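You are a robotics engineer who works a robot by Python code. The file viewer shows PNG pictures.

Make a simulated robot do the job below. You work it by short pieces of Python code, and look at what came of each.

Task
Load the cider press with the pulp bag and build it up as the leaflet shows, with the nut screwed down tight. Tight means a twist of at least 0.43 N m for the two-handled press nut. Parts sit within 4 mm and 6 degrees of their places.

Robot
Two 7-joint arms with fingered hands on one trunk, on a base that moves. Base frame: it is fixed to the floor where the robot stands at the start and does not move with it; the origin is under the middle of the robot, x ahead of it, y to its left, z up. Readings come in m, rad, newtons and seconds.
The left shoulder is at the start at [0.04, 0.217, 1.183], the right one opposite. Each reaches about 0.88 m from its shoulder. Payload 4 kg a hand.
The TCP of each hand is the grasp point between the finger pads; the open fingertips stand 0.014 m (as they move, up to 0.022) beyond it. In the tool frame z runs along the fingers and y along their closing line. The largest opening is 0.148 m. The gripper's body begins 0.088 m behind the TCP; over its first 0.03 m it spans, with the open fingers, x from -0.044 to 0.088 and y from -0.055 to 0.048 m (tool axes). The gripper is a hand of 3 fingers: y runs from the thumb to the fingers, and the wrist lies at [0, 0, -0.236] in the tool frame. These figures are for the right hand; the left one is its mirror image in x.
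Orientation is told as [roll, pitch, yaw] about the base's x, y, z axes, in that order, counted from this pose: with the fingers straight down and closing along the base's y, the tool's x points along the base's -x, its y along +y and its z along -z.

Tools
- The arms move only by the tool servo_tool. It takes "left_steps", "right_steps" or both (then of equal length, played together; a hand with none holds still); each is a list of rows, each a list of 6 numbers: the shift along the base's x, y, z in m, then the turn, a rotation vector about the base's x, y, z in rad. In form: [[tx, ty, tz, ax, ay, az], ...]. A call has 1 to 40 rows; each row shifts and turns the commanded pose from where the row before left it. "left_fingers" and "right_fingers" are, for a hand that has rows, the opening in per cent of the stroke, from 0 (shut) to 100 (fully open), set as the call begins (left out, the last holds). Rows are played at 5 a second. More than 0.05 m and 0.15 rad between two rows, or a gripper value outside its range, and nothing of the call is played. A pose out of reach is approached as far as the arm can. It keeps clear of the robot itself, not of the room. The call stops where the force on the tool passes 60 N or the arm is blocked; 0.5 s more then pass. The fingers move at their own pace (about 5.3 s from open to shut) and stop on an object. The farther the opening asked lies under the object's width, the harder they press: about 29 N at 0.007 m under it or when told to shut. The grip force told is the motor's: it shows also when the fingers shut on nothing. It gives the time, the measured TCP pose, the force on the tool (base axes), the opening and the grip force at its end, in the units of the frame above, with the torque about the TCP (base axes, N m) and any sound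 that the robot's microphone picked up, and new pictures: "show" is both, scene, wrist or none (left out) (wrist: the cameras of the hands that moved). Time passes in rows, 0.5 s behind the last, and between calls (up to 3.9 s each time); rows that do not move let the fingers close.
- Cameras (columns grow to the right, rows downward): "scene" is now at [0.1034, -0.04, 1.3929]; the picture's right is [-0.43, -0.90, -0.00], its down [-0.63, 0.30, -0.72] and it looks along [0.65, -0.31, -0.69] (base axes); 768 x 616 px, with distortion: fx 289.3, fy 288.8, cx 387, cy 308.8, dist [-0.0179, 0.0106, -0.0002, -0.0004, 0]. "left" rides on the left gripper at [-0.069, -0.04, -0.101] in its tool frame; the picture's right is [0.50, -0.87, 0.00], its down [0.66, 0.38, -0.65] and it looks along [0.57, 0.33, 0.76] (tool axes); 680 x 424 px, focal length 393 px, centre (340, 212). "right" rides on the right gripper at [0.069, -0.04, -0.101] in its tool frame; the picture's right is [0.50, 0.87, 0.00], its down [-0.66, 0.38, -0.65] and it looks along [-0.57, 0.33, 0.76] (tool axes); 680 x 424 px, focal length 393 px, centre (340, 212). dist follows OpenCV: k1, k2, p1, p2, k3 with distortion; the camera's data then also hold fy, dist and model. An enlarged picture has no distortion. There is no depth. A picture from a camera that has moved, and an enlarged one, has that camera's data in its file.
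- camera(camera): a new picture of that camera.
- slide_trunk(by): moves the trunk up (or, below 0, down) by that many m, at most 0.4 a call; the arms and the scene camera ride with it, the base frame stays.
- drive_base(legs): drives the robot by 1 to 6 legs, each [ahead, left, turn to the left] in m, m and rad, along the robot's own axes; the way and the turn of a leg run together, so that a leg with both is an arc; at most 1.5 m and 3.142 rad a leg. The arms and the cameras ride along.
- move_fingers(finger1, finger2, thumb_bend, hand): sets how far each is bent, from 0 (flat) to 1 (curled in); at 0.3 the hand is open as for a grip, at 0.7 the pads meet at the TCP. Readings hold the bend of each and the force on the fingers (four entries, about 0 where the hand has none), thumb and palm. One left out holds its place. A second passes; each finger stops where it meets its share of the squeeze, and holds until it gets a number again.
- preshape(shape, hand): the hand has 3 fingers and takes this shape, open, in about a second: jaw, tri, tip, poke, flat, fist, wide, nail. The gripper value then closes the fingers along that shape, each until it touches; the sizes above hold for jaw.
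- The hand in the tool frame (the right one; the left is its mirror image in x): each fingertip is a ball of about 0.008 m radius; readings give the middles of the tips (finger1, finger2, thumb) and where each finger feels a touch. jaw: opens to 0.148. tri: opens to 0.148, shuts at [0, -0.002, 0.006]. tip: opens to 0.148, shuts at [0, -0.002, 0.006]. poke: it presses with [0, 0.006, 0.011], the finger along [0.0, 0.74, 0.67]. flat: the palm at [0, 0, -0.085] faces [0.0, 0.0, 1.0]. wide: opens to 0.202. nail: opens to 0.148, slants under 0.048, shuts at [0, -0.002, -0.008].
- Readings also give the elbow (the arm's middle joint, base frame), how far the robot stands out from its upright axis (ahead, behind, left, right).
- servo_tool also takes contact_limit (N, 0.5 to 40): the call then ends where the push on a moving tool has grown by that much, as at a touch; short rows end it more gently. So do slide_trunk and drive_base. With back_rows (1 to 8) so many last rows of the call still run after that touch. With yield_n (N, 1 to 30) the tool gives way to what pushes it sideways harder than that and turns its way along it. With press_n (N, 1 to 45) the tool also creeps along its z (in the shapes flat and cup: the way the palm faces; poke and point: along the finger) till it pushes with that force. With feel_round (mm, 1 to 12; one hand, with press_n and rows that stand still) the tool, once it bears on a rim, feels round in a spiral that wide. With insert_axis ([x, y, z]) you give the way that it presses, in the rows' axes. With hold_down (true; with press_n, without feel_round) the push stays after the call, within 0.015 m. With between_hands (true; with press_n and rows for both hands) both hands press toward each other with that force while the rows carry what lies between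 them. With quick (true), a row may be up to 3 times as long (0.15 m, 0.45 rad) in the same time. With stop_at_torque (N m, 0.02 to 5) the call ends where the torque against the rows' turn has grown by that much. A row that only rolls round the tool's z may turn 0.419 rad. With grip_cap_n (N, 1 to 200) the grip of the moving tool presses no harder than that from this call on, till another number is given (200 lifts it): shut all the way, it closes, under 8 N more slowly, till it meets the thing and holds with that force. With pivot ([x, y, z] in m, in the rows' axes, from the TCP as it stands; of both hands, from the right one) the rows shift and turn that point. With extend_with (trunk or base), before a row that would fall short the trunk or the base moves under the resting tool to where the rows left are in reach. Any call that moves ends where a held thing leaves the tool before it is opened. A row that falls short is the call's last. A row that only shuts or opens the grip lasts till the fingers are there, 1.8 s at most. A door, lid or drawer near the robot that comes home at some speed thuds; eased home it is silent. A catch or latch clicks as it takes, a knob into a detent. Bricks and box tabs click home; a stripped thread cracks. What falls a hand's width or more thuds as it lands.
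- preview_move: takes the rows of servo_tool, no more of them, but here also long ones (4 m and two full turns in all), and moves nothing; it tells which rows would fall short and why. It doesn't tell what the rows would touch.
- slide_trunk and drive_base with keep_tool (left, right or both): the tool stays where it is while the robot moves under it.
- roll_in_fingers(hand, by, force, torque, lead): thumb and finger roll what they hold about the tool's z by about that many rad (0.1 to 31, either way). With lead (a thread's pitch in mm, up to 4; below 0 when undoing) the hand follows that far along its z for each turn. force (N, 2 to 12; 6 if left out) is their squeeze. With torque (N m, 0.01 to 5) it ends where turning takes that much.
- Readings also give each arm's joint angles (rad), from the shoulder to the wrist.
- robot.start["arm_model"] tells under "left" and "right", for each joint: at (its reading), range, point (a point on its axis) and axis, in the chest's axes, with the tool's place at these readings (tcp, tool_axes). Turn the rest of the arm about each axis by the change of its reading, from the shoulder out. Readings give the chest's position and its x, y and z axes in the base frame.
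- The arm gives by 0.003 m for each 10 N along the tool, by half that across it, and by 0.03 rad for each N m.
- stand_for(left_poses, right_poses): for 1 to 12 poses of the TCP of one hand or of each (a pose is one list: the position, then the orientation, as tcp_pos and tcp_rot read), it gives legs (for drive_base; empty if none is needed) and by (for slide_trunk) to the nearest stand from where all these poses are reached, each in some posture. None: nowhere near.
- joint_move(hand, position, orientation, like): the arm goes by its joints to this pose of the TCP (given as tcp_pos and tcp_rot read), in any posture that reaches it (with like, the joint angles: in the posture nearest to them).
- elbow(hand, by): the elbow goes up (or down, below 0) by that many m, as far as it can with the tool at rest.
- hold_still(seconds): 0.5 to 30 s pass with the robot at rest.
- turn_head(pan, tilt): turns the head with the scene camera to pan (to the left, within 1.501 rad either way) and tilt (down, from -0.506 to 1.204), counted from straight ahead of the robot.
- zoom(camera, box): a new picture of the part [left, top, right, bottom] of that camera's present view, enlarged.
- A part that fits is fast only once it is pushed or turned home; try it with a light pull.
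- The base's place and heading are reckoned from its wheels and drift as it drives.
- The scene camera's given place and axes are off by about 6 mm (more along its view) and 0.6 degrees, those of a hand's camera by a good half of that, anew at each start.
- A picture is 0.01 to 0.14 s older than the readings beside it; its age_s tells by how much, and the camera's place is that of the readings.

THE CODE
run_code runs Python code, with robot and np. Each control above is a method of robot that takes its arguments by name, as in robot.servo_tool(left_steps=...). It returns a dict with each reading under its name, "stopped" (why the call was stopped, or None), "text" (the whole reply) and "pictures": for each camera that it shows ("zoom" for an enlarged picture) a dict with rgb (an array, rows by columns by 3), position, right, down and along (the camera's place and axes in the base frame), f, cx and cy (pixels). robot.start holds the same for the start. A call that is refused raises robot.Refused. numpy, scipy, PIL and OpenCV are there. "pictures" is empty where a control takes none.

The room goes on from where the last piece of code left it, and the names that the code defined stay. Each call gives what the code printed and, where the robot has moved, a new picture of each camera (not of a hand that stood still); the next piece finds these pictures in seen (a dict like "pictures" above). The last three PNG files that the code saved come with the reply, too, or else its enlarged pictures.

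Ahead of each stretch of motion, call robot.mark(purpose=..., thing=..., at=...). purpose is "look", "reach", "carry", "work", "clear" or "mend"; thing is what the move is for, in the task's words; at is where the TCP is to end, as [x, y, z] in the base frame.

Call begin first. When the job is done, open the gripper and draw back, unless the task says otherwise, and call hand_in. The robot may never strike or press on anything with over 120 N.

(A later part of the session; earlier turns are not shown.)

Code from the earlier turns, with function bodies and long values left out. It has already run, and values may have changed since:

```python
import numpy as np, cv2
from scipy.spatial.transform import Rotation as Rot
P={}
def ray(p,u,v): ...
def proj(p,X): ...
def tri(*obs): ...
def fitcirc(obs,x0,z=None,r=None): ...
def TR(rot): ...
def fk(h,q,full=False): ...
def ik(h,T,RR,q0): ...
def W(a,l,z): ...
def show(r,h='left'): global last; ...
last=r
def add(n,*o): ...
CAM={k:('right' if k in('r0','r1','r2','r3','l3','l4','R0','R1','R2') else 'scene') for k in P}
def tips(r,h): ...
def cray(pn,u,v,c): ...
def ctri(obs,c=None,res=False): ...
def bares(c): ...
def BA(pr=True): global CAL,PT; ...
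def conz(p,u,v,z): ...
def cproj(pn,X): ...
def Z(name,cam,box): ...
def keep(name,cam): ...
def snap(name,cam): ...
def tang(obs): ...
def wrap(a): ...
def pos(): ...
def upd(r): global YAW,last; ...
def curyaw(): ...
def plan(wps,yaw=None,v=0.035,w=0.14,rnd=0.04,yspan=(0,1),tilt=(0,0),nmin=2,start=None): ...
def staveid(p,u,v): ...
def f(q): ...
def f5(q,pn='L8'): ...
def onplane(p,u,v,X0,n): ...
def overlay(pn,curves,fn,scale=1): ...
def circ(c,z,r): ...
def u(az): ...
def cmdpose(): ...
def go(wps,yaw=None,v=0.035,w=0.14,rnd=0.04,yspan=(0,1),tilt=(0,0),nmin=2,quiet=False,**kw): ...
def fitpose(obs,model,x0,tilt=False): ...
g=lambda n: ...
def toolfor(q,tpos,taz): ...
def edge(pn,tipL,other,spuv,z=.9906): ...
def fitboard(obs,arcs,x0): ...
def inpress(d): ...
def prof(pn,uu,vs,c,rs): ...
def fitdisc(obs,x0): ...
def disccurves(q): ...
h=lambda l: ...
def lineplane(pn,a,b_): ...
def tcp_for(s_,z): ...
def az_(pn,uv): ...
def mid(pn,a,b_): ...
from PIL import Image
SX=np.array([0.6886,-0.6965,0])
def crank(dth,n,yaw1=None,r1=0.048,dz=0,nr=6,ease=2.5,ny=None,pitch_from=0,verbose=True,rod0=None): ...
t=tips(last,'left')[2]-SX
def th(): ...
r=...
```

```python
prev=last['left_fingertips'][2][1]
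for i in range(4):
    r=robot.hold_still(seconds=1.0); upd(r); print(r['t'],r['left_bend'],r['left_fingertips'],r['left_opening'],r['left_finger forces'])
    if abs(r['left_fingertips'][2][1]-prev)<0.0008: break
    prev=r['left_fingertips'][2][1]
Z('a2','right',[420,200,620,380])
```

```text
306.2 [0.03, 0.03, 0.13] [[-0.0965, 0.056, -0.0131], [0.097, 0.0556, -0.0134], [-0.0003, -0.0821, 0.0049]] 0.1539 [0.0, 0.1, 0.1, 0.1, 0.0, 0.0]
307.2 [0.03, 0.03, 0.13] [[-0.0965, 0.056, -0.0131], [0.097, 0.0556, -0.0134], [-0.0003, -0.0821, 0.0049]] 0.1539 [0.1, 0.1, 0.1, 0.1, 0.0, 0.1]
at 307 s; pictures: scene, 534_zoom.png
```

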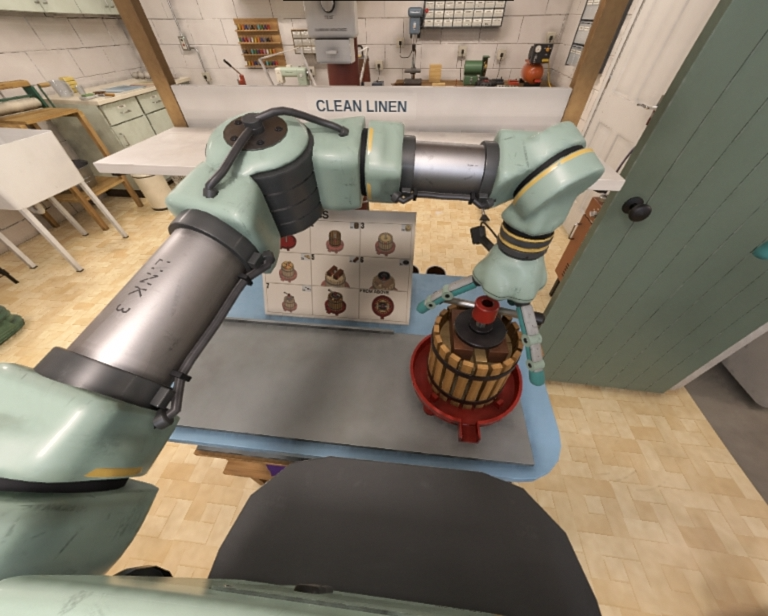

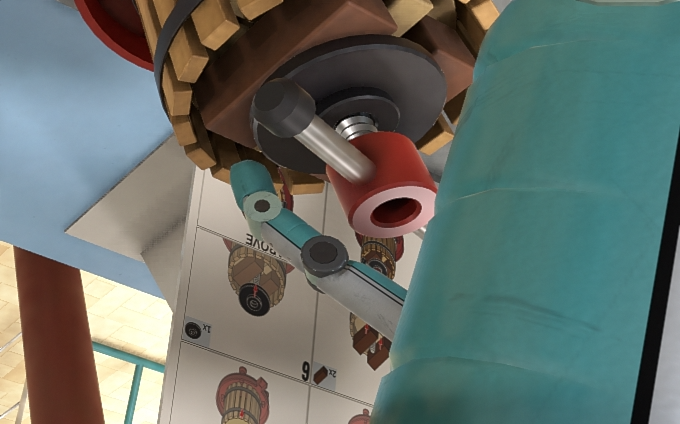

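```python
rows,end=crank(368,24,r1=0.050,dz=0.0,nr=5,pitch_from=25)
print(robot.preview_move(left_steps=rows)['text'])
robot.mark(purpose='work',thing='two-handled press nut',at=end.round(3).tolist())
r=robot.servo_tool(left_steps=rows); show(r); print(th())
Z('a1','scene',[425,270,555,375])
Z('a2','right',[460,210,600,320])
```

```text
th0 -52.0 r0 0.0601 z [1.0788 1.0741] max step 0.0166 0.0
finger-knob min 0.0272 at 0 TCP x max 0.666 cam x max 0.759 end [ 0.641  -0.7014  1.079 ]
every row is in reach
left fingertips at the last pose, as now bent (base frame): [[0.637, -0.59, 1.093], [0.546, -0.761, 1.093], [0.714, -0.739, 1.075]]
t 312.6 stopped None
  tcp_pos [0.642, -0.7005, 1.0806]
  tcp_rot [0.007, -0.006, 1.084]
  ft_force [-0.5, 1.2, -0.9]
  moment [-0.02, -0.02, 0.02]
  opening 0.1595
  gripper_force 0.3
  bend [0.03, 0.03, 0.07]
  finger forces [0.0, 0.0, 0.0, 0.0, 0.8, 0.0]
  fingertips [[-0.0965, 0.056, -0.0131], [0.097, 0.0556, -0.0134], [-0.0004, -0.0891, 0.0026]]
  joint angles [1.834, -0.084, -1.625, 1.503, -1.888, 1.843, 0.34]
  elbow [0.5627, -0.4309, 1.3271]
  left_touch [None, None, [0.0051, -0.0845, -0.0032]]
  left joints allow a turn about the tool's z of [3.316, -3.142]
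  chest [0.2091, -0.6495, 1.232] [0.2024, -0.6463, 0.164]
(0.0557, -54.5, 1.0774)
at 313 s; pictures: scene, left, 539_zoom.png, 540_zoom.png
```

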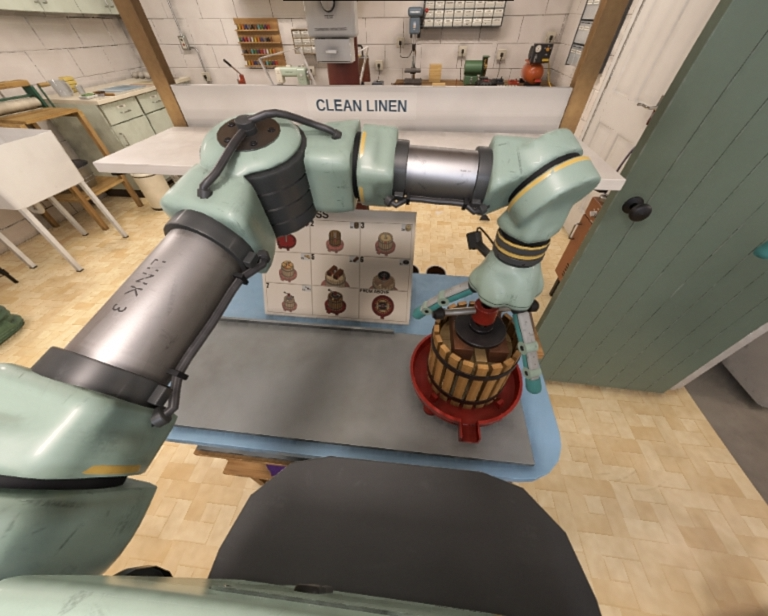

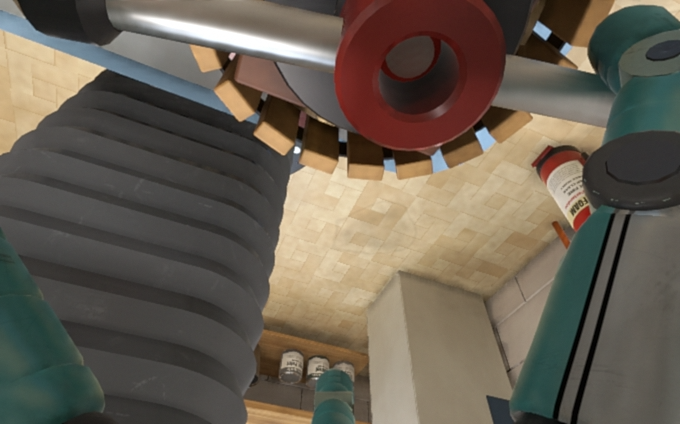

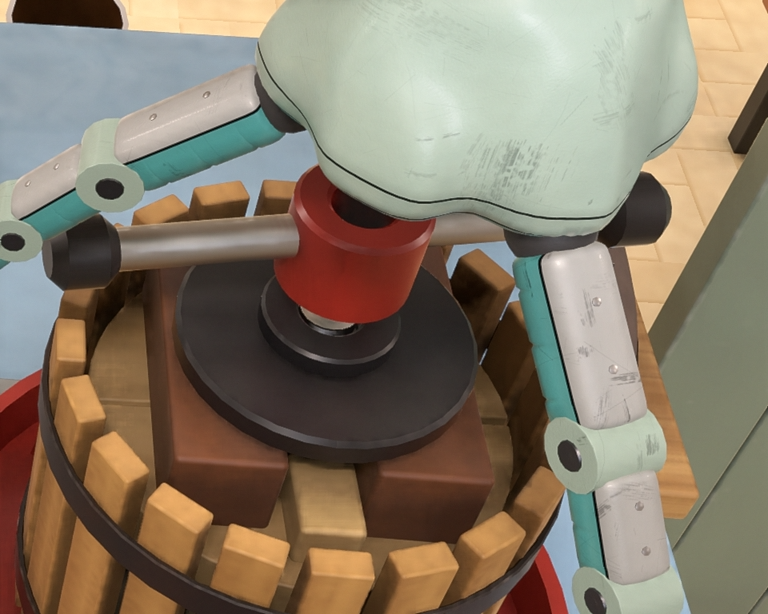

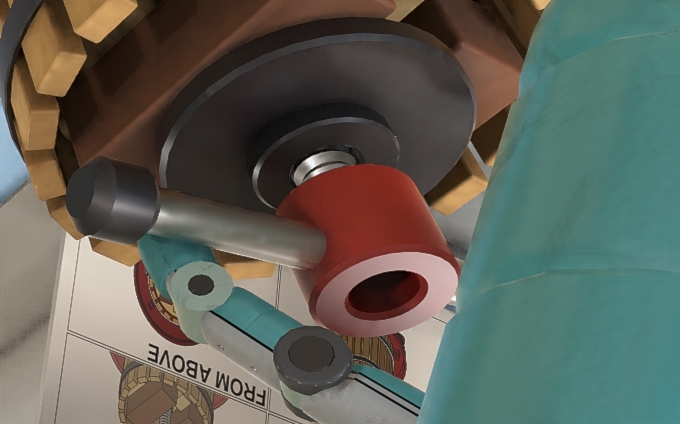

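```python
from PIL import ImageDraw
def rings(name,specs,fn,S0=(0.692,-0.6968)):
    im=Image.fromarray(P[name]['rgb']).resize((P[name]['rgb'].shape[1]*2,P[name]['rgb'].shape[0]*2),Image.LANCZOS); d=ImageDraw.Draw(im)
    for rad,z,col in specs:
        for a in range(0,360,6):
            q=np.ravel(cproj(name,np.array([S0[0],S0[1],z])+rad*u(a)))[:2]*2+.5
            d.ellipse([q[0]-1.2,q[1]-1.2,q[0]+1.2,q[1]+1.2],fill=col)
    im.save(fn)
def zaxis(name,uu,vv,S0=(0.692,-0.6968)):
    o,d=cray(name,uu,vv,CAL); s=((np.array(S0)-o[:2])@d[:2])/(d[:2]@d[:2]); return (o+s*d).round(4)
print('hub top',zaxis('a2',385,293),'boss',zaxis('a2',326,165),zaxis('a1',330,308))
print('knob',ctri([('a1',640,208),('a2',112,199)]))
sp=[(0.02,1.0895,'yellow'),(0.02,1.0575,'cyan'),(0.022,1.042,'lime')]
rings('a1',sp,'o1.png'); rings('a2',sp,'o2.png')
```

```text
hub top [ 0.6913 -0.6966  1.0874] boss [ 0.6903 -0.6963  1.0395] [ 0.6918 -0.6981  1.0421]
knob (array([ 0.7188, -0.7779,  1.0799]), [0.3, 0.3])
at 313 s; pictures: o1.png, o2.png
```

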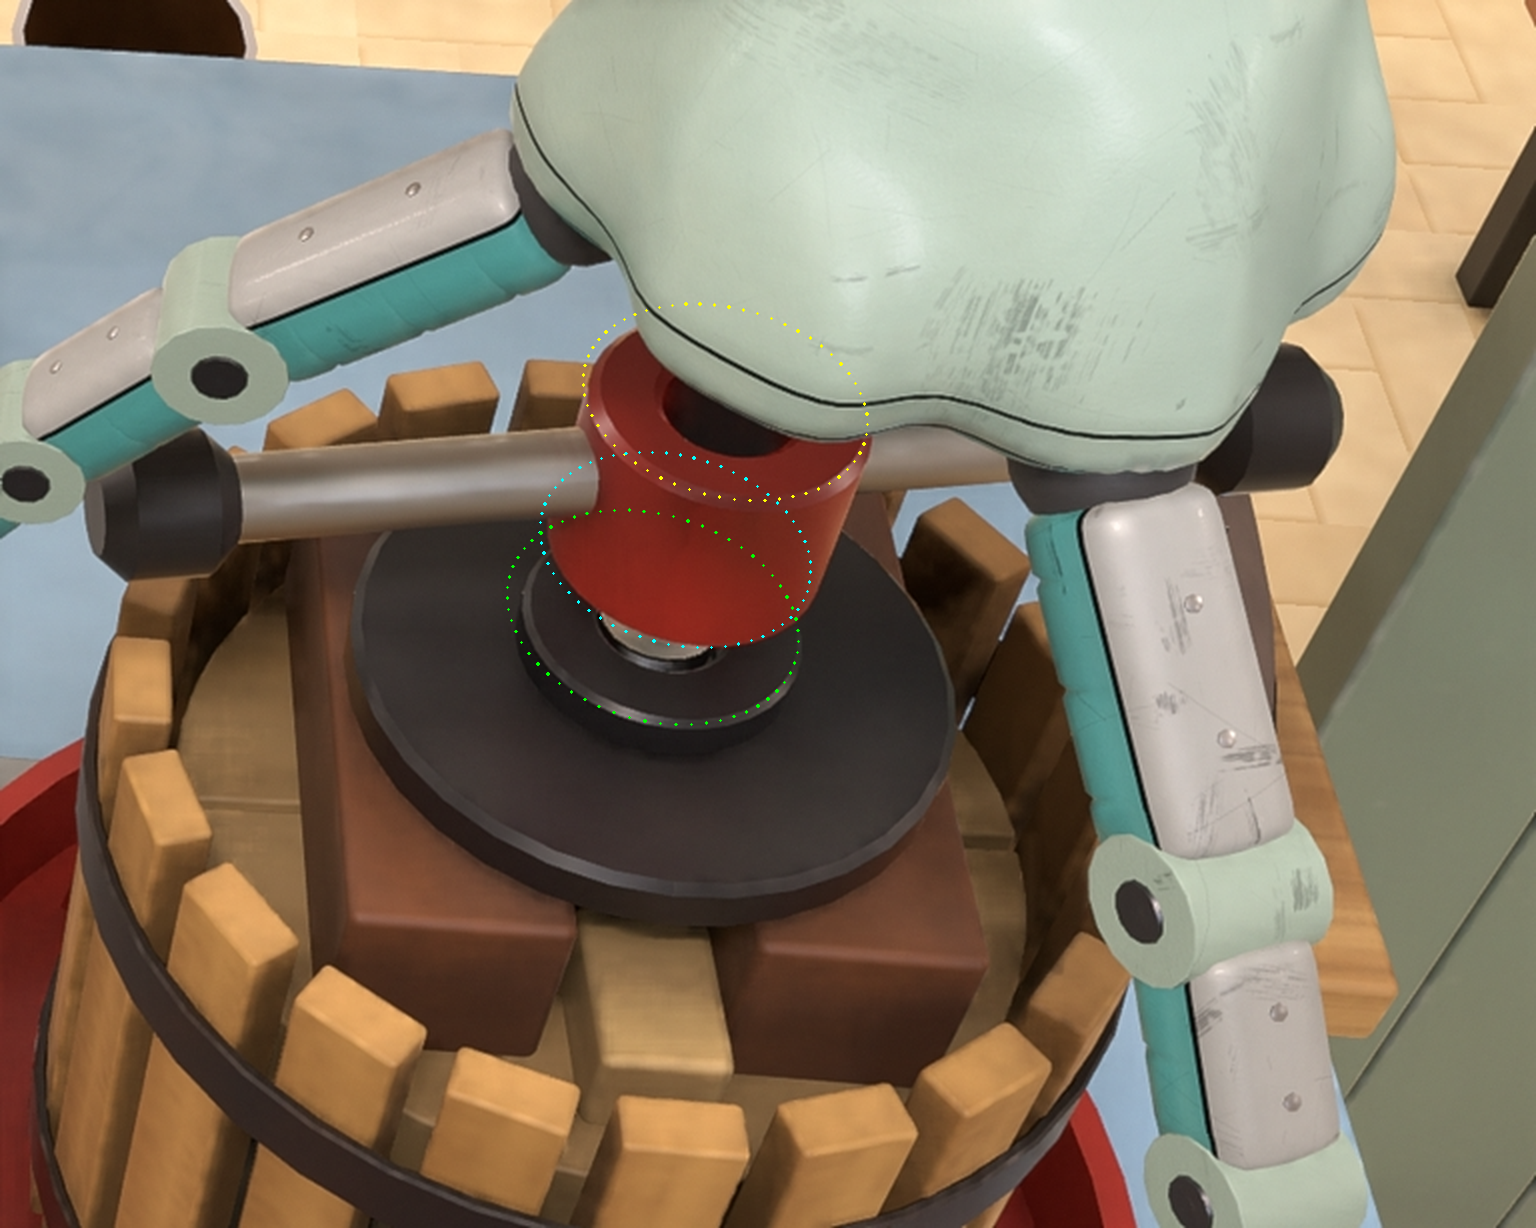

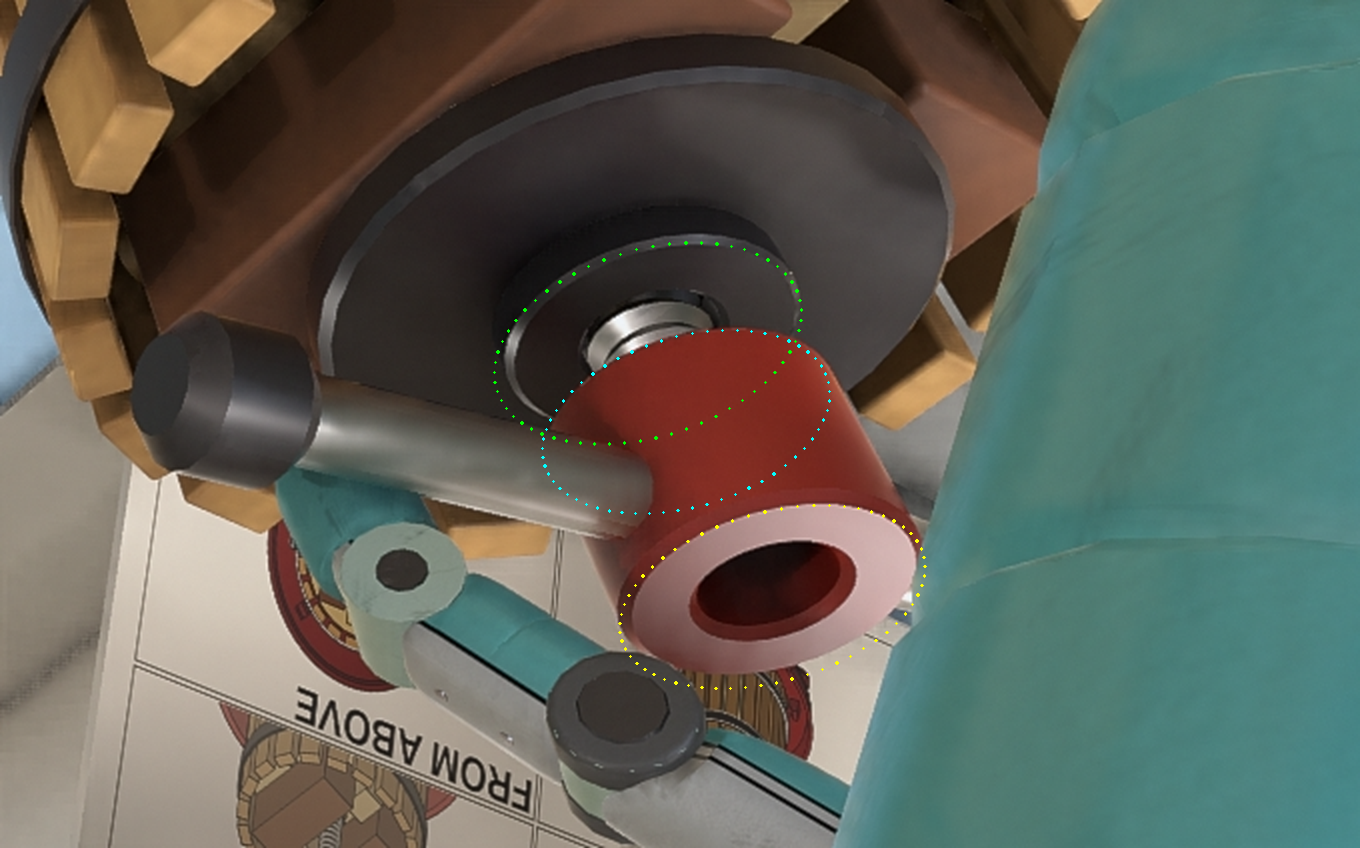

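```python
LEAN=0.0; CY=np.radians(62)
def HR(y,a): return Rot.from_rotvec(a*u(np.degrees(y))).as_matrix()@TR([0,0,y])
JAW=np.array([[-0.0712,0.0412,0.0064],[0.0712,0.0412,0.0064],[0,-0.0824,0.0064]])
def crank2(dth,n,yaw1=None,lean1=None,r1=0.05,z1=None,nr=6,nl=(0,6),ny=None,ease=2.5,ft=None):
    ft=np.array(last['left_fingertips']) if ft is None else ft
    y0=CY; y1=y0 if yaw1 is None else yaw1; a0=LEAN; a1=a0 if lean1 is None else lean1
    c0=cmdpose(); t0=c0+HR(y0,a0)@ft[2]; d=t0-SX; r0=np.hypot(*d[:2]); th0=np.degrees(np.arctan2(d[1],d[0]))
    def prof(i0,i1,e=2.5):
        m=i1-i0; k=np.arange(m)+.5; v=np.minimum(1,np.minimum(k,m-k)/e); return np.r_[np.zeros(i0+1),np.cumsum(v)/v.sum(),np.ones(n-i1)]
    s=prof(0,n,ease); sy=prof(*(ny or (0,n))); a=prof(0,nr); sl=prof(*nl)
    dz=0 if z1 is None else z1-(t0[2]-dth/360*0.005)
    T_=th0-dth*s; rr=r0+(r1-r0)*a; z=t0[2]+dz*a-dth*s/360*0.005
    Rs=np.array([HR(y0+(y1-y0)*p,a0+(a1-a0)*q) for p,q in zip(sy,sl)])
    C=np.array([SX+r_*u(t_)+[0,0,z_]-R_@ft[2] for r_,t_,z_,R_ in zip(rr,T_,z,Rs)])
    RR=Rot.from_matrix(Rs); rows=np.c_[np.diff(C,axis=0),(RR[1:]*RR[:-1].inv()).as_rotvec()]
    cl=[]
    for c,R_,t_,z_,r_ in zip(C,Rs,T_,z,rr):
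        ra=t_-np.degrees(np.arcsin(0.015/r_)); F=c+ft[:2]@R_.T
        cl.append(min(np.linalg.norm(f-(SX+sg*0.083*u(ra)+[0,0,z_+0.003])) for f in F for sg in(1,-1)))
    print('th0',round(th0,1),'r0',round(r0,4),'z',z[[0,-1]].round(4),'max step',np.linalg.norm(rows[:,:3],axis=1).max().round(4),np.linalg.norm(rows[:,3:],axis=1).max().round(3))
    print('finger-knob min',np.min(cl).round(4),'at',np.argmin(cl),'collar x max',(C+Rs@[0,0,-0.16])[:,0].max().round(3),'cam x max',(C+Rs@[-0.095,-0.055,-0.101])[:,0].max().round(3),'end',C[-1].round(4))
    return rows.tolist(),C[-1],y1,a1
rows,end,y1,a1=crank2(180,13,lean1=np.radians(15),z1=1.0715,nr=6,nl=(0,9))
pv=robot.preview_move(left_steps=rows); print(pv['text'])
assert 'every row is in reach' in pv['text']
robot.mark(purpose='work',thing='two-handled press nut',at=end.round(3).tolist())
r=robot.servo_tool(left_steps=rows); show(r); print(th()); CY,LEAN=y1,a1
Z('a1','scene',[405,250,555,375])
Z('a2','right',[460,210,600,320])
```

```text
th0 -56.1 r0 0.0559 z [1.0774 1.0715] max step 0.0159 0.04
finger-knob min 0.0399 at 0 collar x max 0.641 cam x max 0.734 end [ 0.5851 -0.6153  1.0971]
every row is in reach
left fingertips at the last pose, as now bent (base frame): [[0.586, -0.506, 1.125], [0.495, -0.677, 1.124], [0.661, -0.655, 1.072]]
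t 315.6 stopped None
  tcp_pos [0.5848, -0.6143, 1.0987]
  tcp_rot [0.264, -0.005, 1.08]
  ft_force [-0.8, -1.0, 0.5]
  moment [-0.01, 0.06, -0.16]
  opening 0.1613
  gripper_force 0.7
  bend [0.03, 0.03, 0.06]
  finger forces [0.0, 0.0, 0.1, 0.1, 1.5, 0.0]
  fingertips [[-0.0965, 0.056, -0.0131], [0.097, 0.0556, -0.0134], [-0.0003, -0.0907, 0.0008]]
  joint angles [1.876, 0.072, -1.651, 1.648, -1.752, 2.04, 0.218]
  elbow [0.558, -0.3761, 1.3401]
  left_touch [None, None, [-0.0048, -0.0959, -0.0063]]
  left joints allow a turn about the tool's z of [3.142, -3.142]
  chest [0.209, -0.6495, 1.2322] [0.2024, -0.6462, 0.164]
(0.0492, 122.7, 1.0743)
at 316 s; pictures: scene, left, 545_zoom.png, 546_zoom.png
```

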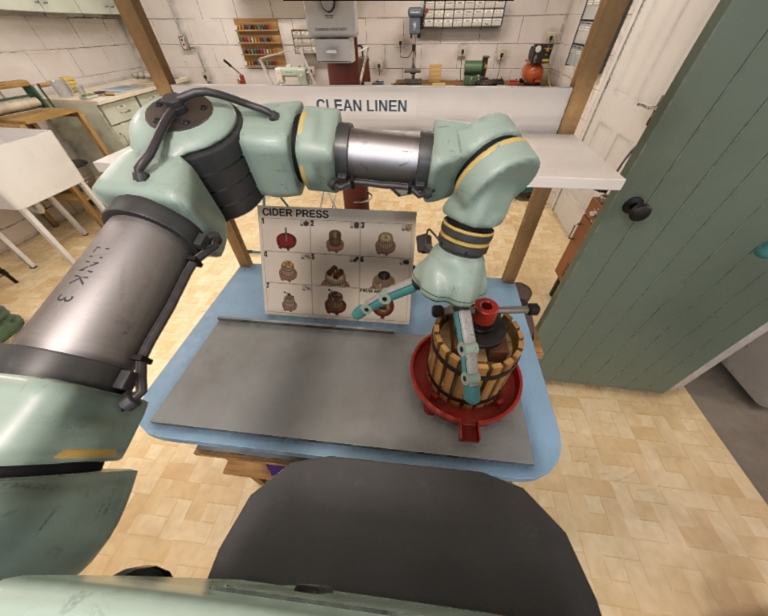

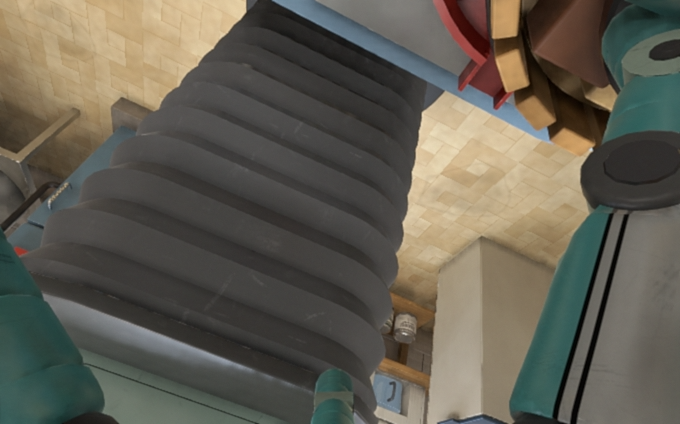

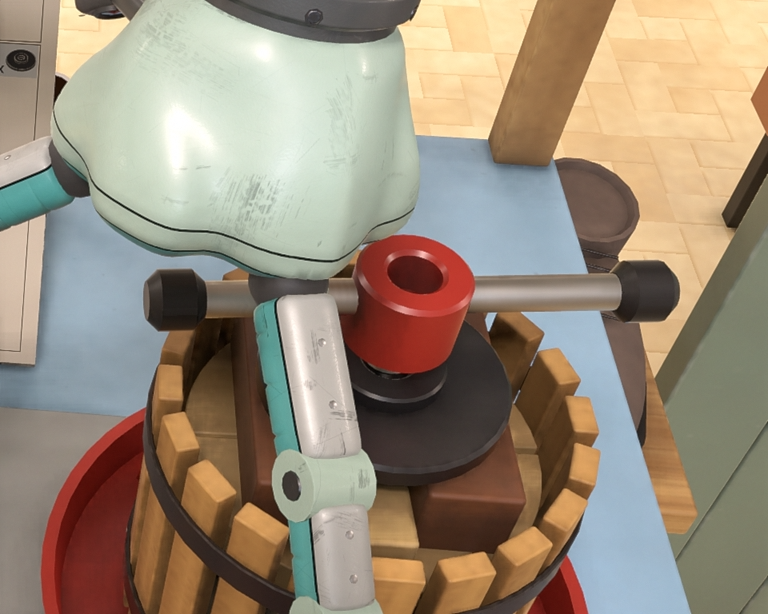

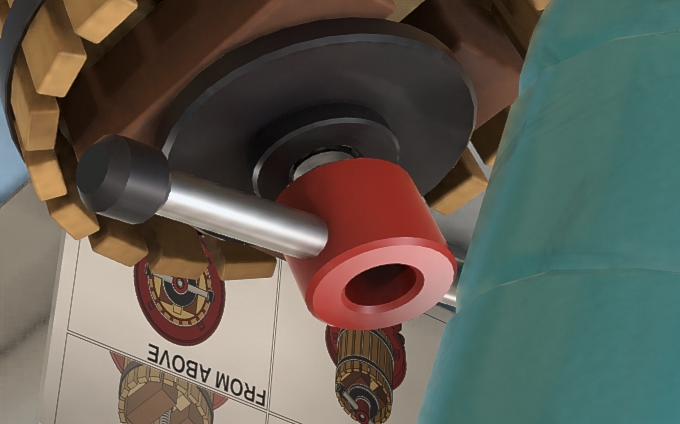

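```python
print('knobs',ctri([('a1',648,290),('a2',121,178)]),conz('a1',176,299,1.074),conz('a1',648,290,1.074))
rows,end,y1,a1=crank2(360,22,z1=1.0645,nr=5,ft=JAW)
pv=robot.preview_move(left_steps=rows); print(pv['text'])
assert 'every row is in reach' in pv['text']
robot.mark(purpose='work',thing='two-handled press nut',at=end.round(3).tolist())
r=robot.servo_tool(left_steps=rows,left_fingers=100); show(r); print(th()); CY,LEAN=y1,a1
Z('a1','scene',[405,250,555,375])
Z('a2','right',[460,210,600,320])
```

```text
knobs (array([ 0.7138, -0.7787,  1.076 ]), [0.1, 0.1]) [ 0.6698643  -0.61912011  1.074     ] [ 0.71617872 -0.77954708  1.074     ]
th0 127.5 r0 0.0566 z [1.0694 1.0645] max step 0.0172 0.0
finger-knob min 0.0318 at 11 collar x max 0.706 cam x max 0.784 end [ 0.5894 -0.6202  1.092 ]
every row is in reach
left fingertips at the last pose, as now bent (base frame): [[0.59, -0.512, 1.119], [0.499, -0.682, 1.118], [0.667, -0.661, 1.067]]
t 320.6 stopped None
  tcp_pos [0.5888, -0.6197, 1.0921]
  tcp_rot [0.266, -0.007, 1.083]
  ft_force [-1.6, 0.0, -1.0]
  moment [-0.02, 0.07, -0.06]
  opening 0.1474
  gripper_force 0.1
  bend [0.3, 0.3, 0.3]
  finger forces [0.0, 0.0, 0.0, 0.0, 1.5, 0.0]
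  fingertips [[-0.0722, 0.0406, 0.006], [0.0715, 0.0412, 0.0052], [0.0005, -0.0806, 0.0073]]
  joint angles [1.864, 0.054, -1.658, 1.621, -1.763, 2.035, 0.211]
  elbow [0.558, -0.3788, 1.3386]
  left_touch [None, None, [-0.0061, -0.0837, -0.0025]]
  left joints allow a turn about the tool's z of [3.142, -3.142]
  chest [0.2097, -0.6497, 1.2331] [0.2024, -0.6462, 0.164]
(0.0526, 128.8, 1.0639)
at 321 s; pictures: scene, left, 551_zoom.png, 552_zoom.png
```

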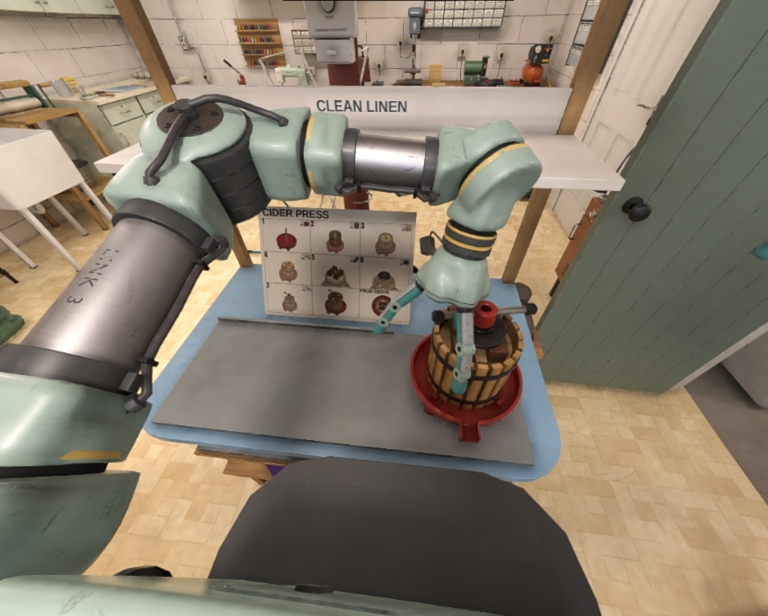

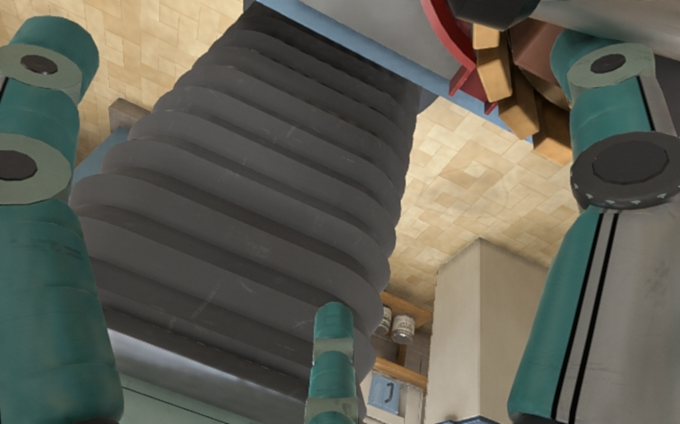

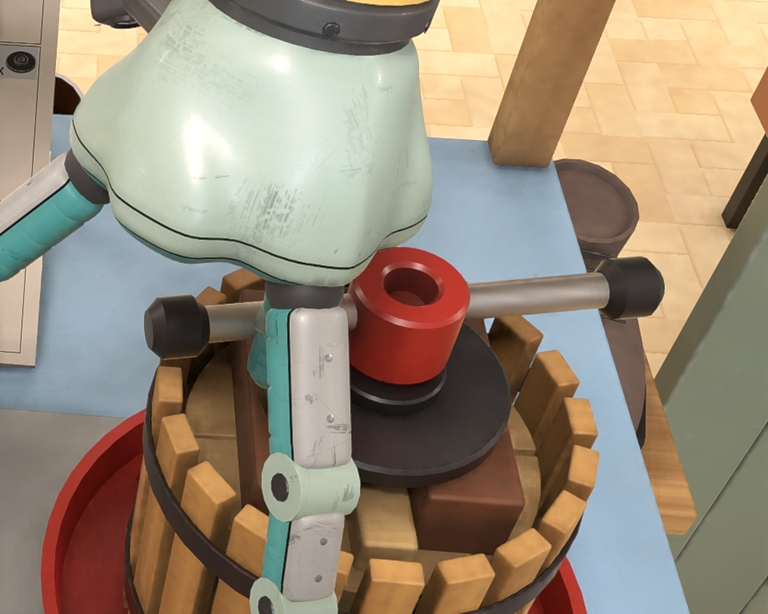

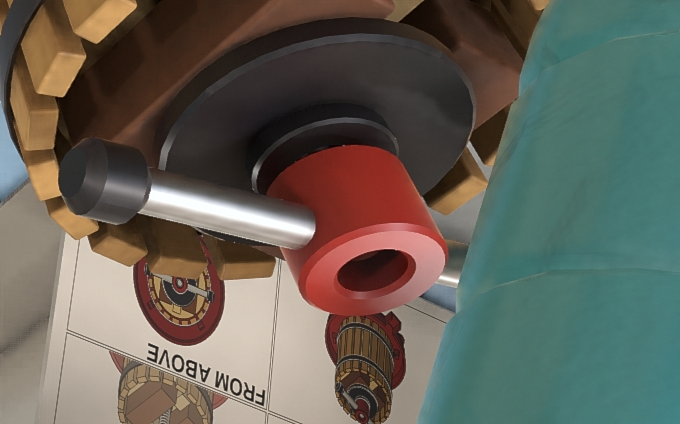

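```python
print('hub top',zaxis('a2',376,270))
rows,end,y1,a1=crank2(390,26,yaw1=np.radians(232),z1=1.0597,r1=0.051,nr=5,ft=JAW)
pv=robot.preview_move(left_steps=rows); print(pv['text'])
assert 'every row is in reach' in pv['text']
```

```text
hub top [ 0.6905 -0.6963  1.0798]
th0 127.2 r0 0.0492 z [1.064  1.0597] max step 0.0244 0.126
finger-knob min 0.0297 at 6 collar x max 0.711 cam x max 0.713 end [ 0.7436 -0.6939  1.0872]
every row is in reach
left fingertips at the last pose, as now bent (base frame): [[0.731, -0.776, 1.093], [0.819, -0.663, 1.092], [0.682, -0.646, 1.061]]
at 321 s; pictures: scene
```

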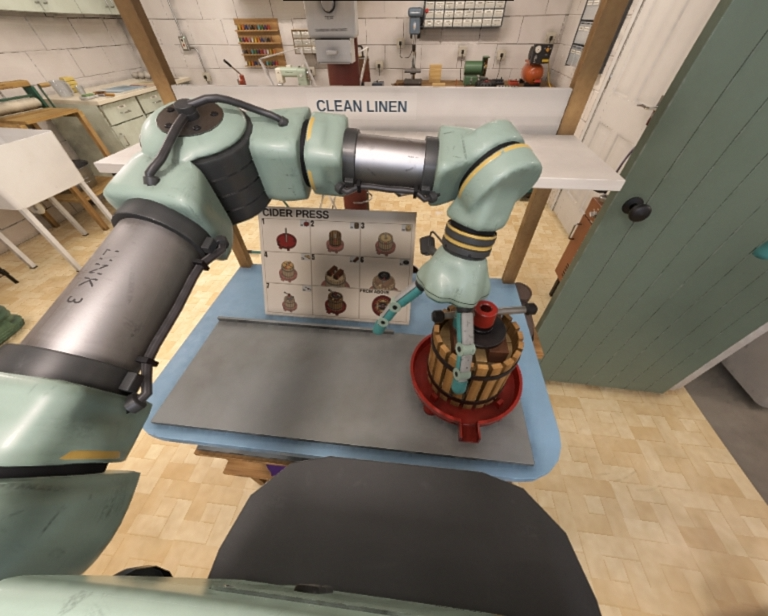

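```python
robot.mark(purpose='work',thing='two-handled press nut',at=end.round(3).tolist())
r=robot.servo_tool(left_steps=rows); show(r); print(th()); CY,LEAN=y1,a1
Z('a1','scene',[405,250,555,375])
Z('a2','right',[460,210,600,320])
```

```text
t 326.6 stopped None
  tcp_pos [0.7433, -0.6934, 1.0881]
  tcp_rot [0.266, -0.005, -2.232]
  ft_force [-1.4, 0.2, -0.9]
  moment [0.0, -0.01, 0.04]
  opening 0.1475
  gripper_force 0.1
  bend [0.3, 0.3, 0.3]
  finger forces [0.0, 0.1, 0.1, 0.0, 1.5, 0.1]
  fingertips [[-0.0708, 0.0404, 0.0056], [0.0715, 0.0412, 0.0052], [0.0, -0.0833, 0.0067]]
  joint angles [1.559, -0.037, -1.264, 1.379, -2.456, 2.012, 3.026]
  elbow [0.574, -0.4091, 1.2404]
  left_touch [None, None, [0.0042, -0.0756, 0.0002]]
  left joints allow a turn about the tool's z of [6.283, -0.175]
  chest [0.2099, -0.6496, 1.233] [0.2024, -0.6462, 0.164]
(0.0518, 98.2, 1.0597)
at 327 s; pictures: scene, left, 558_zoom.png, 559_zoom.png
```

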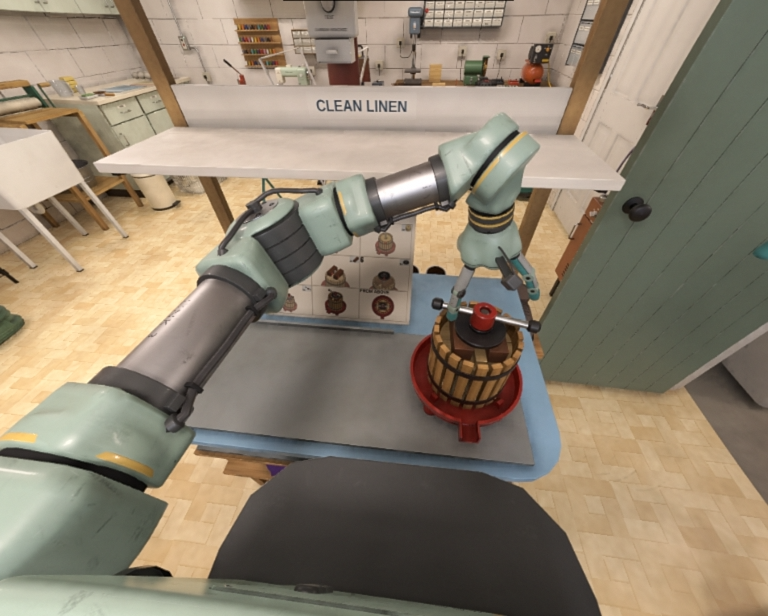

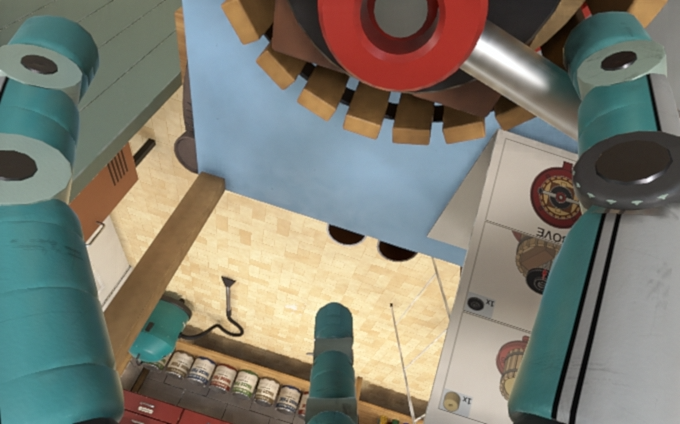

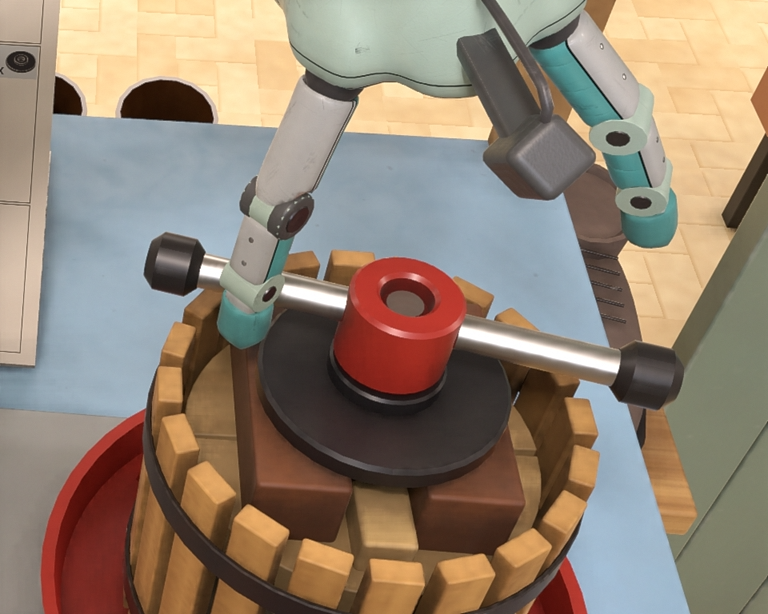

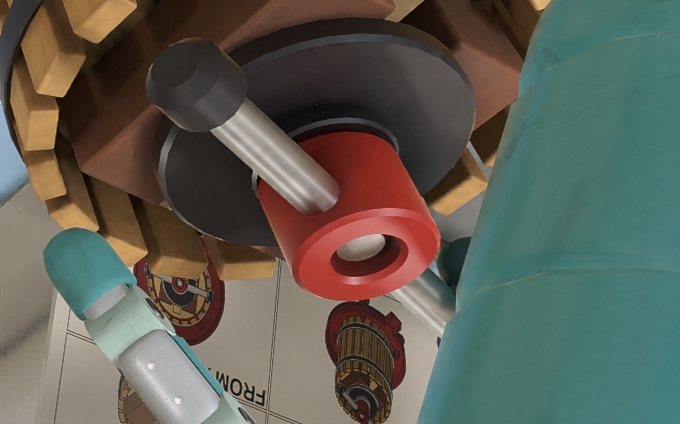

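```python
k1,k2=conz('a1',175,263,1.0635),conz('a1',647,376,1.0635); print(k1,k2,(k1+k2)/2,np.degrees(np.arctan2(*(k1-k2)[1::-1])),np.linalg.norm(k1-k2))
P['ref_s']=P['a1'];CAM['ref_s']='scene';P['ref_r']=P['a2'];CAM['ref_r']='right'
Z('ref_s2','scene',[400,290,540,450]); Z('ref_r2','right',[395,70,595,300])
J81=JAW*np.array([0.0683/0.0824]*2+[1])
rows,end,y1,a1=crank2(34,11,yaw1=np.radians(172),lean1=0.0,z1=1.059,r1=0.058,nr=9,nl=(0,9),ft=J81)
pv=robot.preview_move(left_steps=rows); print(pv['text'])
assert 'every row is in reach' in pv['text']
robot.mark(purpose='work',thing='two-handled press nut',at=end.round(3).tolist())
r=robot.servo_tool(left_steps=rows,left_fingers=81); show(r); print(th()); CY,LEAN=y1,a1
Z('a1','scene',[405,250,555,375])
Z('a2','right',[460,210,600,320])
Image.fromarray(P['a1']['rgb']).save('a1.png');Image.fromarray(P['a2']['rgb']).save('a2.png')
```

```text
[ 0.69937995 -0.61559267  1.0635    ] [ 0.68566185 -0.78075075  1.0635    ] [ 0.6925209  -0.69817171  1.0635    ] 85.25188530873261 0.16572681905121606
th0 84.8 r0 0.0424 z [1.0636 1.059 ] max step 0.0057 0.128
finger-knob min 0.0314 at 11 collar x max 0.728 cam x max 0.629 end [ 0.7157 -0.7192  1.0654]
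every row is in reach
left fingertips at the last pose, as now bent (base frame): [[0.64, -0.75, 1.06], [0.78, -0.769, 1.059], [0.727, -0.637, 1.06]]
t 329.4 stopped None
  tcp_pos [0.7157, -0.7193, 1.0671]
  tcp_rot [0.001, -0.007, 3.004]
  ft_force [0.3, 0.6, 0.2]
  moment [0.0, 0.03, 0.05]
  opening 0.1196
  gripper_force 0.0
  bend [0.38, 0.37, 0.38]
  finger forces [0.5, 0.0, 0.1, 0.0, 0.7, 0.1]
  fingertips [[-0.0591, 0.0339, 0.0066], [0.0587, 0.0347, 0.0057], [0.0005, -0.0687, 0.0062]]
  joint angles [1.696, -0.215, -1.517, 1.084, -2.147, 2.026, 1.899]
  elbow [0.57, -0.4759, 1.2767]
  left_touch [[-0.0665, 0.0301, -0.0005], None, [0.0049, -0.0635, -0.0019]]
  left joints allow a turn about the tool's z of [4.887, -1.396]
  chest [0.2104, -0.6508, 1.2327] [0.2024, -0.6462, 0.164]
(0.0584, 50.7, 1.0608)
at 329 s; pictures: scene, left, a1.png, a2.png
```

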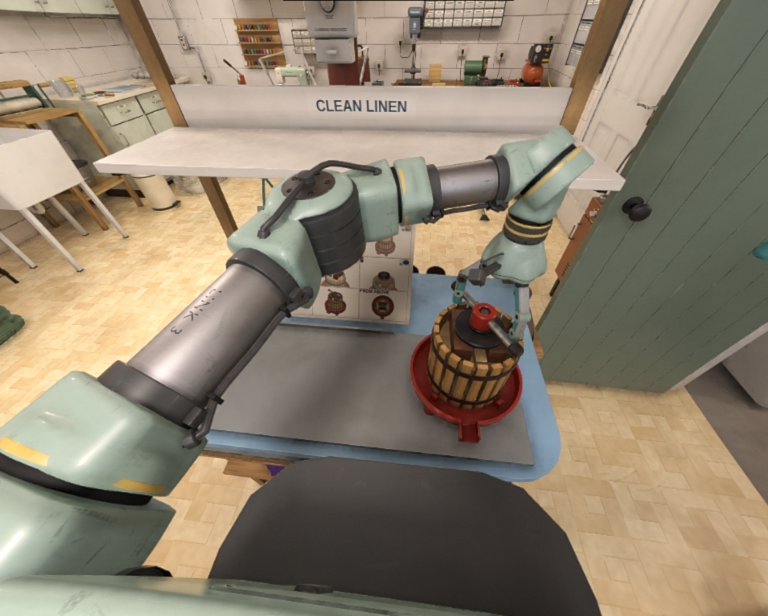

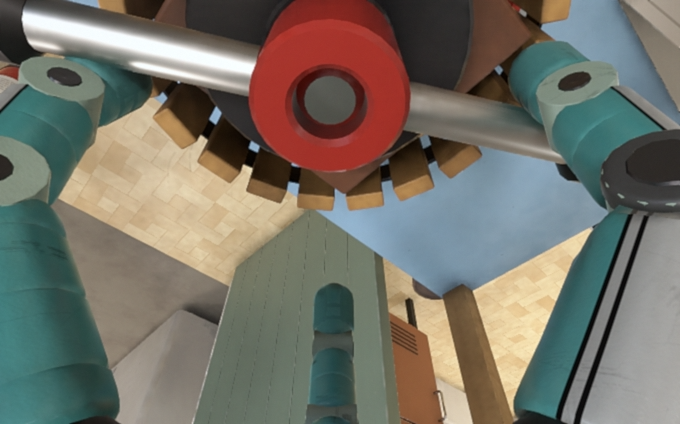

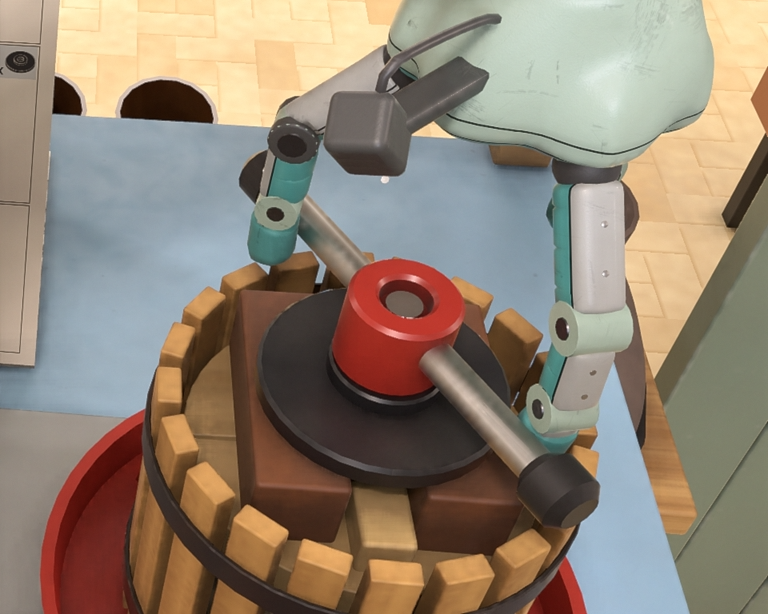

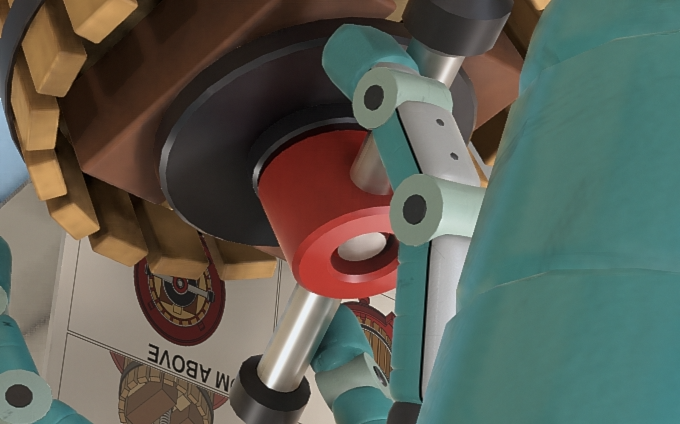

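```python
def twist(r):
    F=np.array(r.get('left_mean force',r['left_ft_force'])); d=np.array(r['left_tcp_pos'])-SX
    return round(float(r['left_moment'][2]+d[0]*F[1]-d[1]*F[0]),3)
def turn(angs,dz=0,**kw):
    c=cmdpose(); piv=(SX-c)*[1,1,0]; A=sum(angs)
    rows=[[0,0,-a/(2*np.pi)*0.005+(dz*a/A),0,0,-a] for a in angs]
    e=c+piv-Rot.from_rotvec([0,0,-A]).apply(piv)+[0,0,sum(q[2] for q in rows)]
    robot.mark(purpose='work',thing='two-handled press nut',at=e.round(3).tolist())
    r=robot.servo_tool(left_steps=rows,pivot=piv.tolist(),**kw); show(r); print('thumb',th(),'twist',twist(r)); return r
r=turn([0.04,0.09]+[0.13]*9+[0.11,0.09,0.07]+[0.06]*26,dz=-0.001,stop_at_torque=0.15)
Z('a1','scene',[405,250,555,375])
Z('a2','right',[460,210,600,320])
```

```text
t 332.2 stopped stopped in row 13 (left hand): the torque grew by the amount asked; the commanded pose is now the measured one
  tcp_pos [0.6782, -0.7299, 1.0635]
  tcp_rot [0.003, -0.012, 1.788]
  ft_force [-0.4, -0.4, -0.4]
  moment [0.0, 0.03, -0.01]
  opening 0.1203
  gripper_force 0.1
  bend [0.37, 0.37, 0.38]
  finger forces [0.0, 0.0, 0.0, 0.1, 0.1, 0.0]
  fingertips [[-0.0599, 0.033, 0.0061], [0.0587, 0.0347, 0.0057], [0.0005, -0.0671, 0.0064]]
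  joint angles [1.756, -0.195, -1.593, 1.257, -2.004, 1.923, 0.883]
  elbow [0.5664, -0.4719, 1.2955]
  left joints allow a turn about the tool's z of [3.84, -2.443]
  stopped in row 13 (left hand) the torque grew by the amount asked; the commanded pose is now the measured one
  chest [0.2095, -0.6507, 1.231] [0.2024, -0.6463, 0.164]
thumb (0.0585, -19.3, 1.0569) twist -0.019
at 332 s; pictures: scene, left, 571_zoom.png, 572_zoom.png
```

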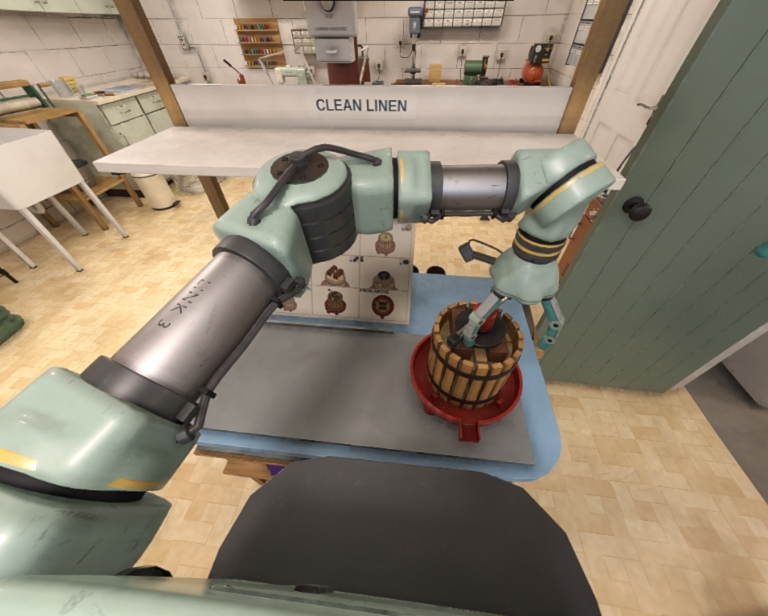

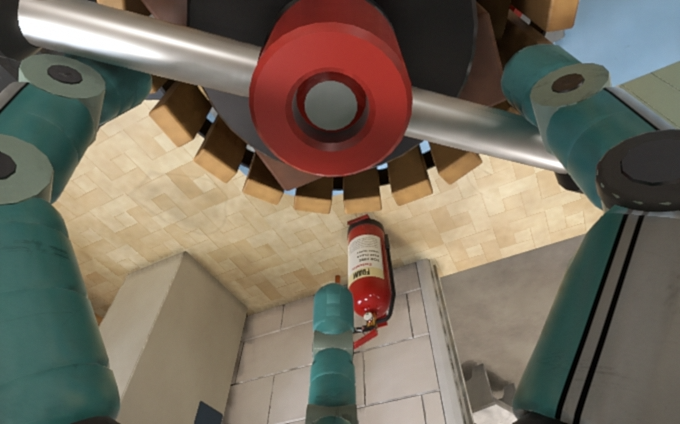

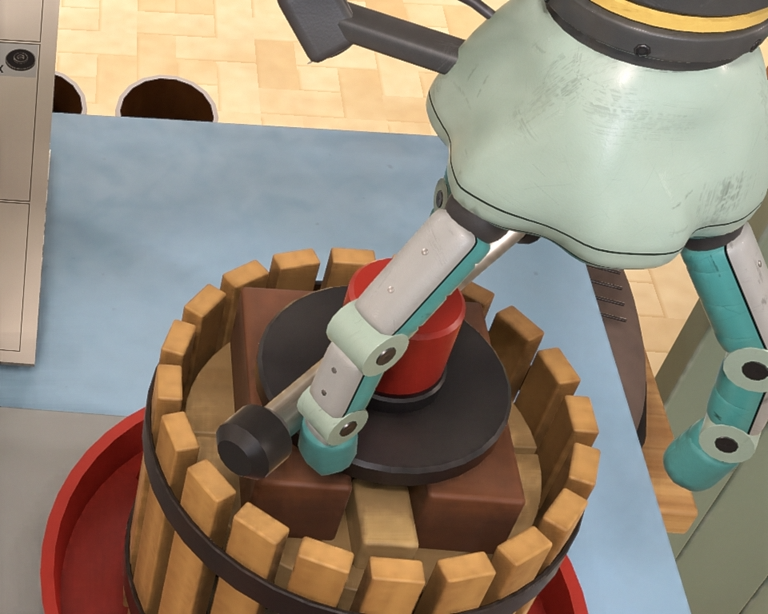

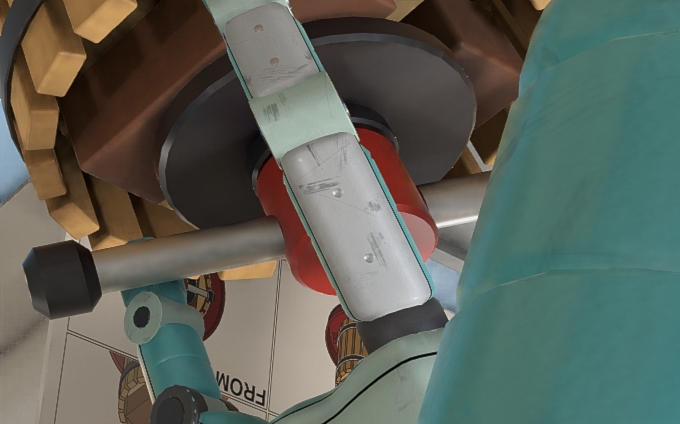

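```python
r=turn([0.03]*24,stop_at_torque=0.35)
print([l for l in r['text'].split('\n') if 'sound' in l or 'heard' in l])
Z('a1','scene',[405,250,555,375])
Z('a2','right',[460,210,600,320])
```

```text
t 333.6 stopped stopped in row 5 (left hand): the torque grew by the amount asked; the commanded pose is now the measured one
  tcp_pos [0.675, -0.7274, 1.0628]
  tcp_rot [0.012, -0.01, 1.719]
  ft_force [-0.8, 0.2, -0.9]
  moment [-0.02, -0.04, 0.34]
  opening 0.1192
  gripper_force 0.1
  bend [0.38, 0.37, 0.38]
  finger forces [2.7, 0.0, 0.0, 0.0, 2.9, 0.1]
  fingertips [[-0.0571, 0.0351, 0.0058], [0.0587, 0.0347, 0.0057], [-0.0005, -0.0697, 0.006]]
  joint angles [1.759, -0.19, -1.599, 1.269, -1.99, 1.915, 0.824]
  elbow [0.5657, -0.4694, 1.2974]
  left_touch [[-0.065, 0.0311, -0.0025], None, [0.0047, -0.0646, -0.0041]]
  left joints allow a turn about the tool's z of [3.84, -2.618]
  stopped in row 5 (left hand) the torque grew by the amount asked; the commanded pose is now the measured one
  chest [0.2093, -0.6505, 1.231] [0.2024, -0.6462, 0.164]
thumb (0.0587, -20.0, 1.056) twist 0.313
[]
at 334 s; pictures: scene, left, 576_zoom.png, 577_zoom.png
```

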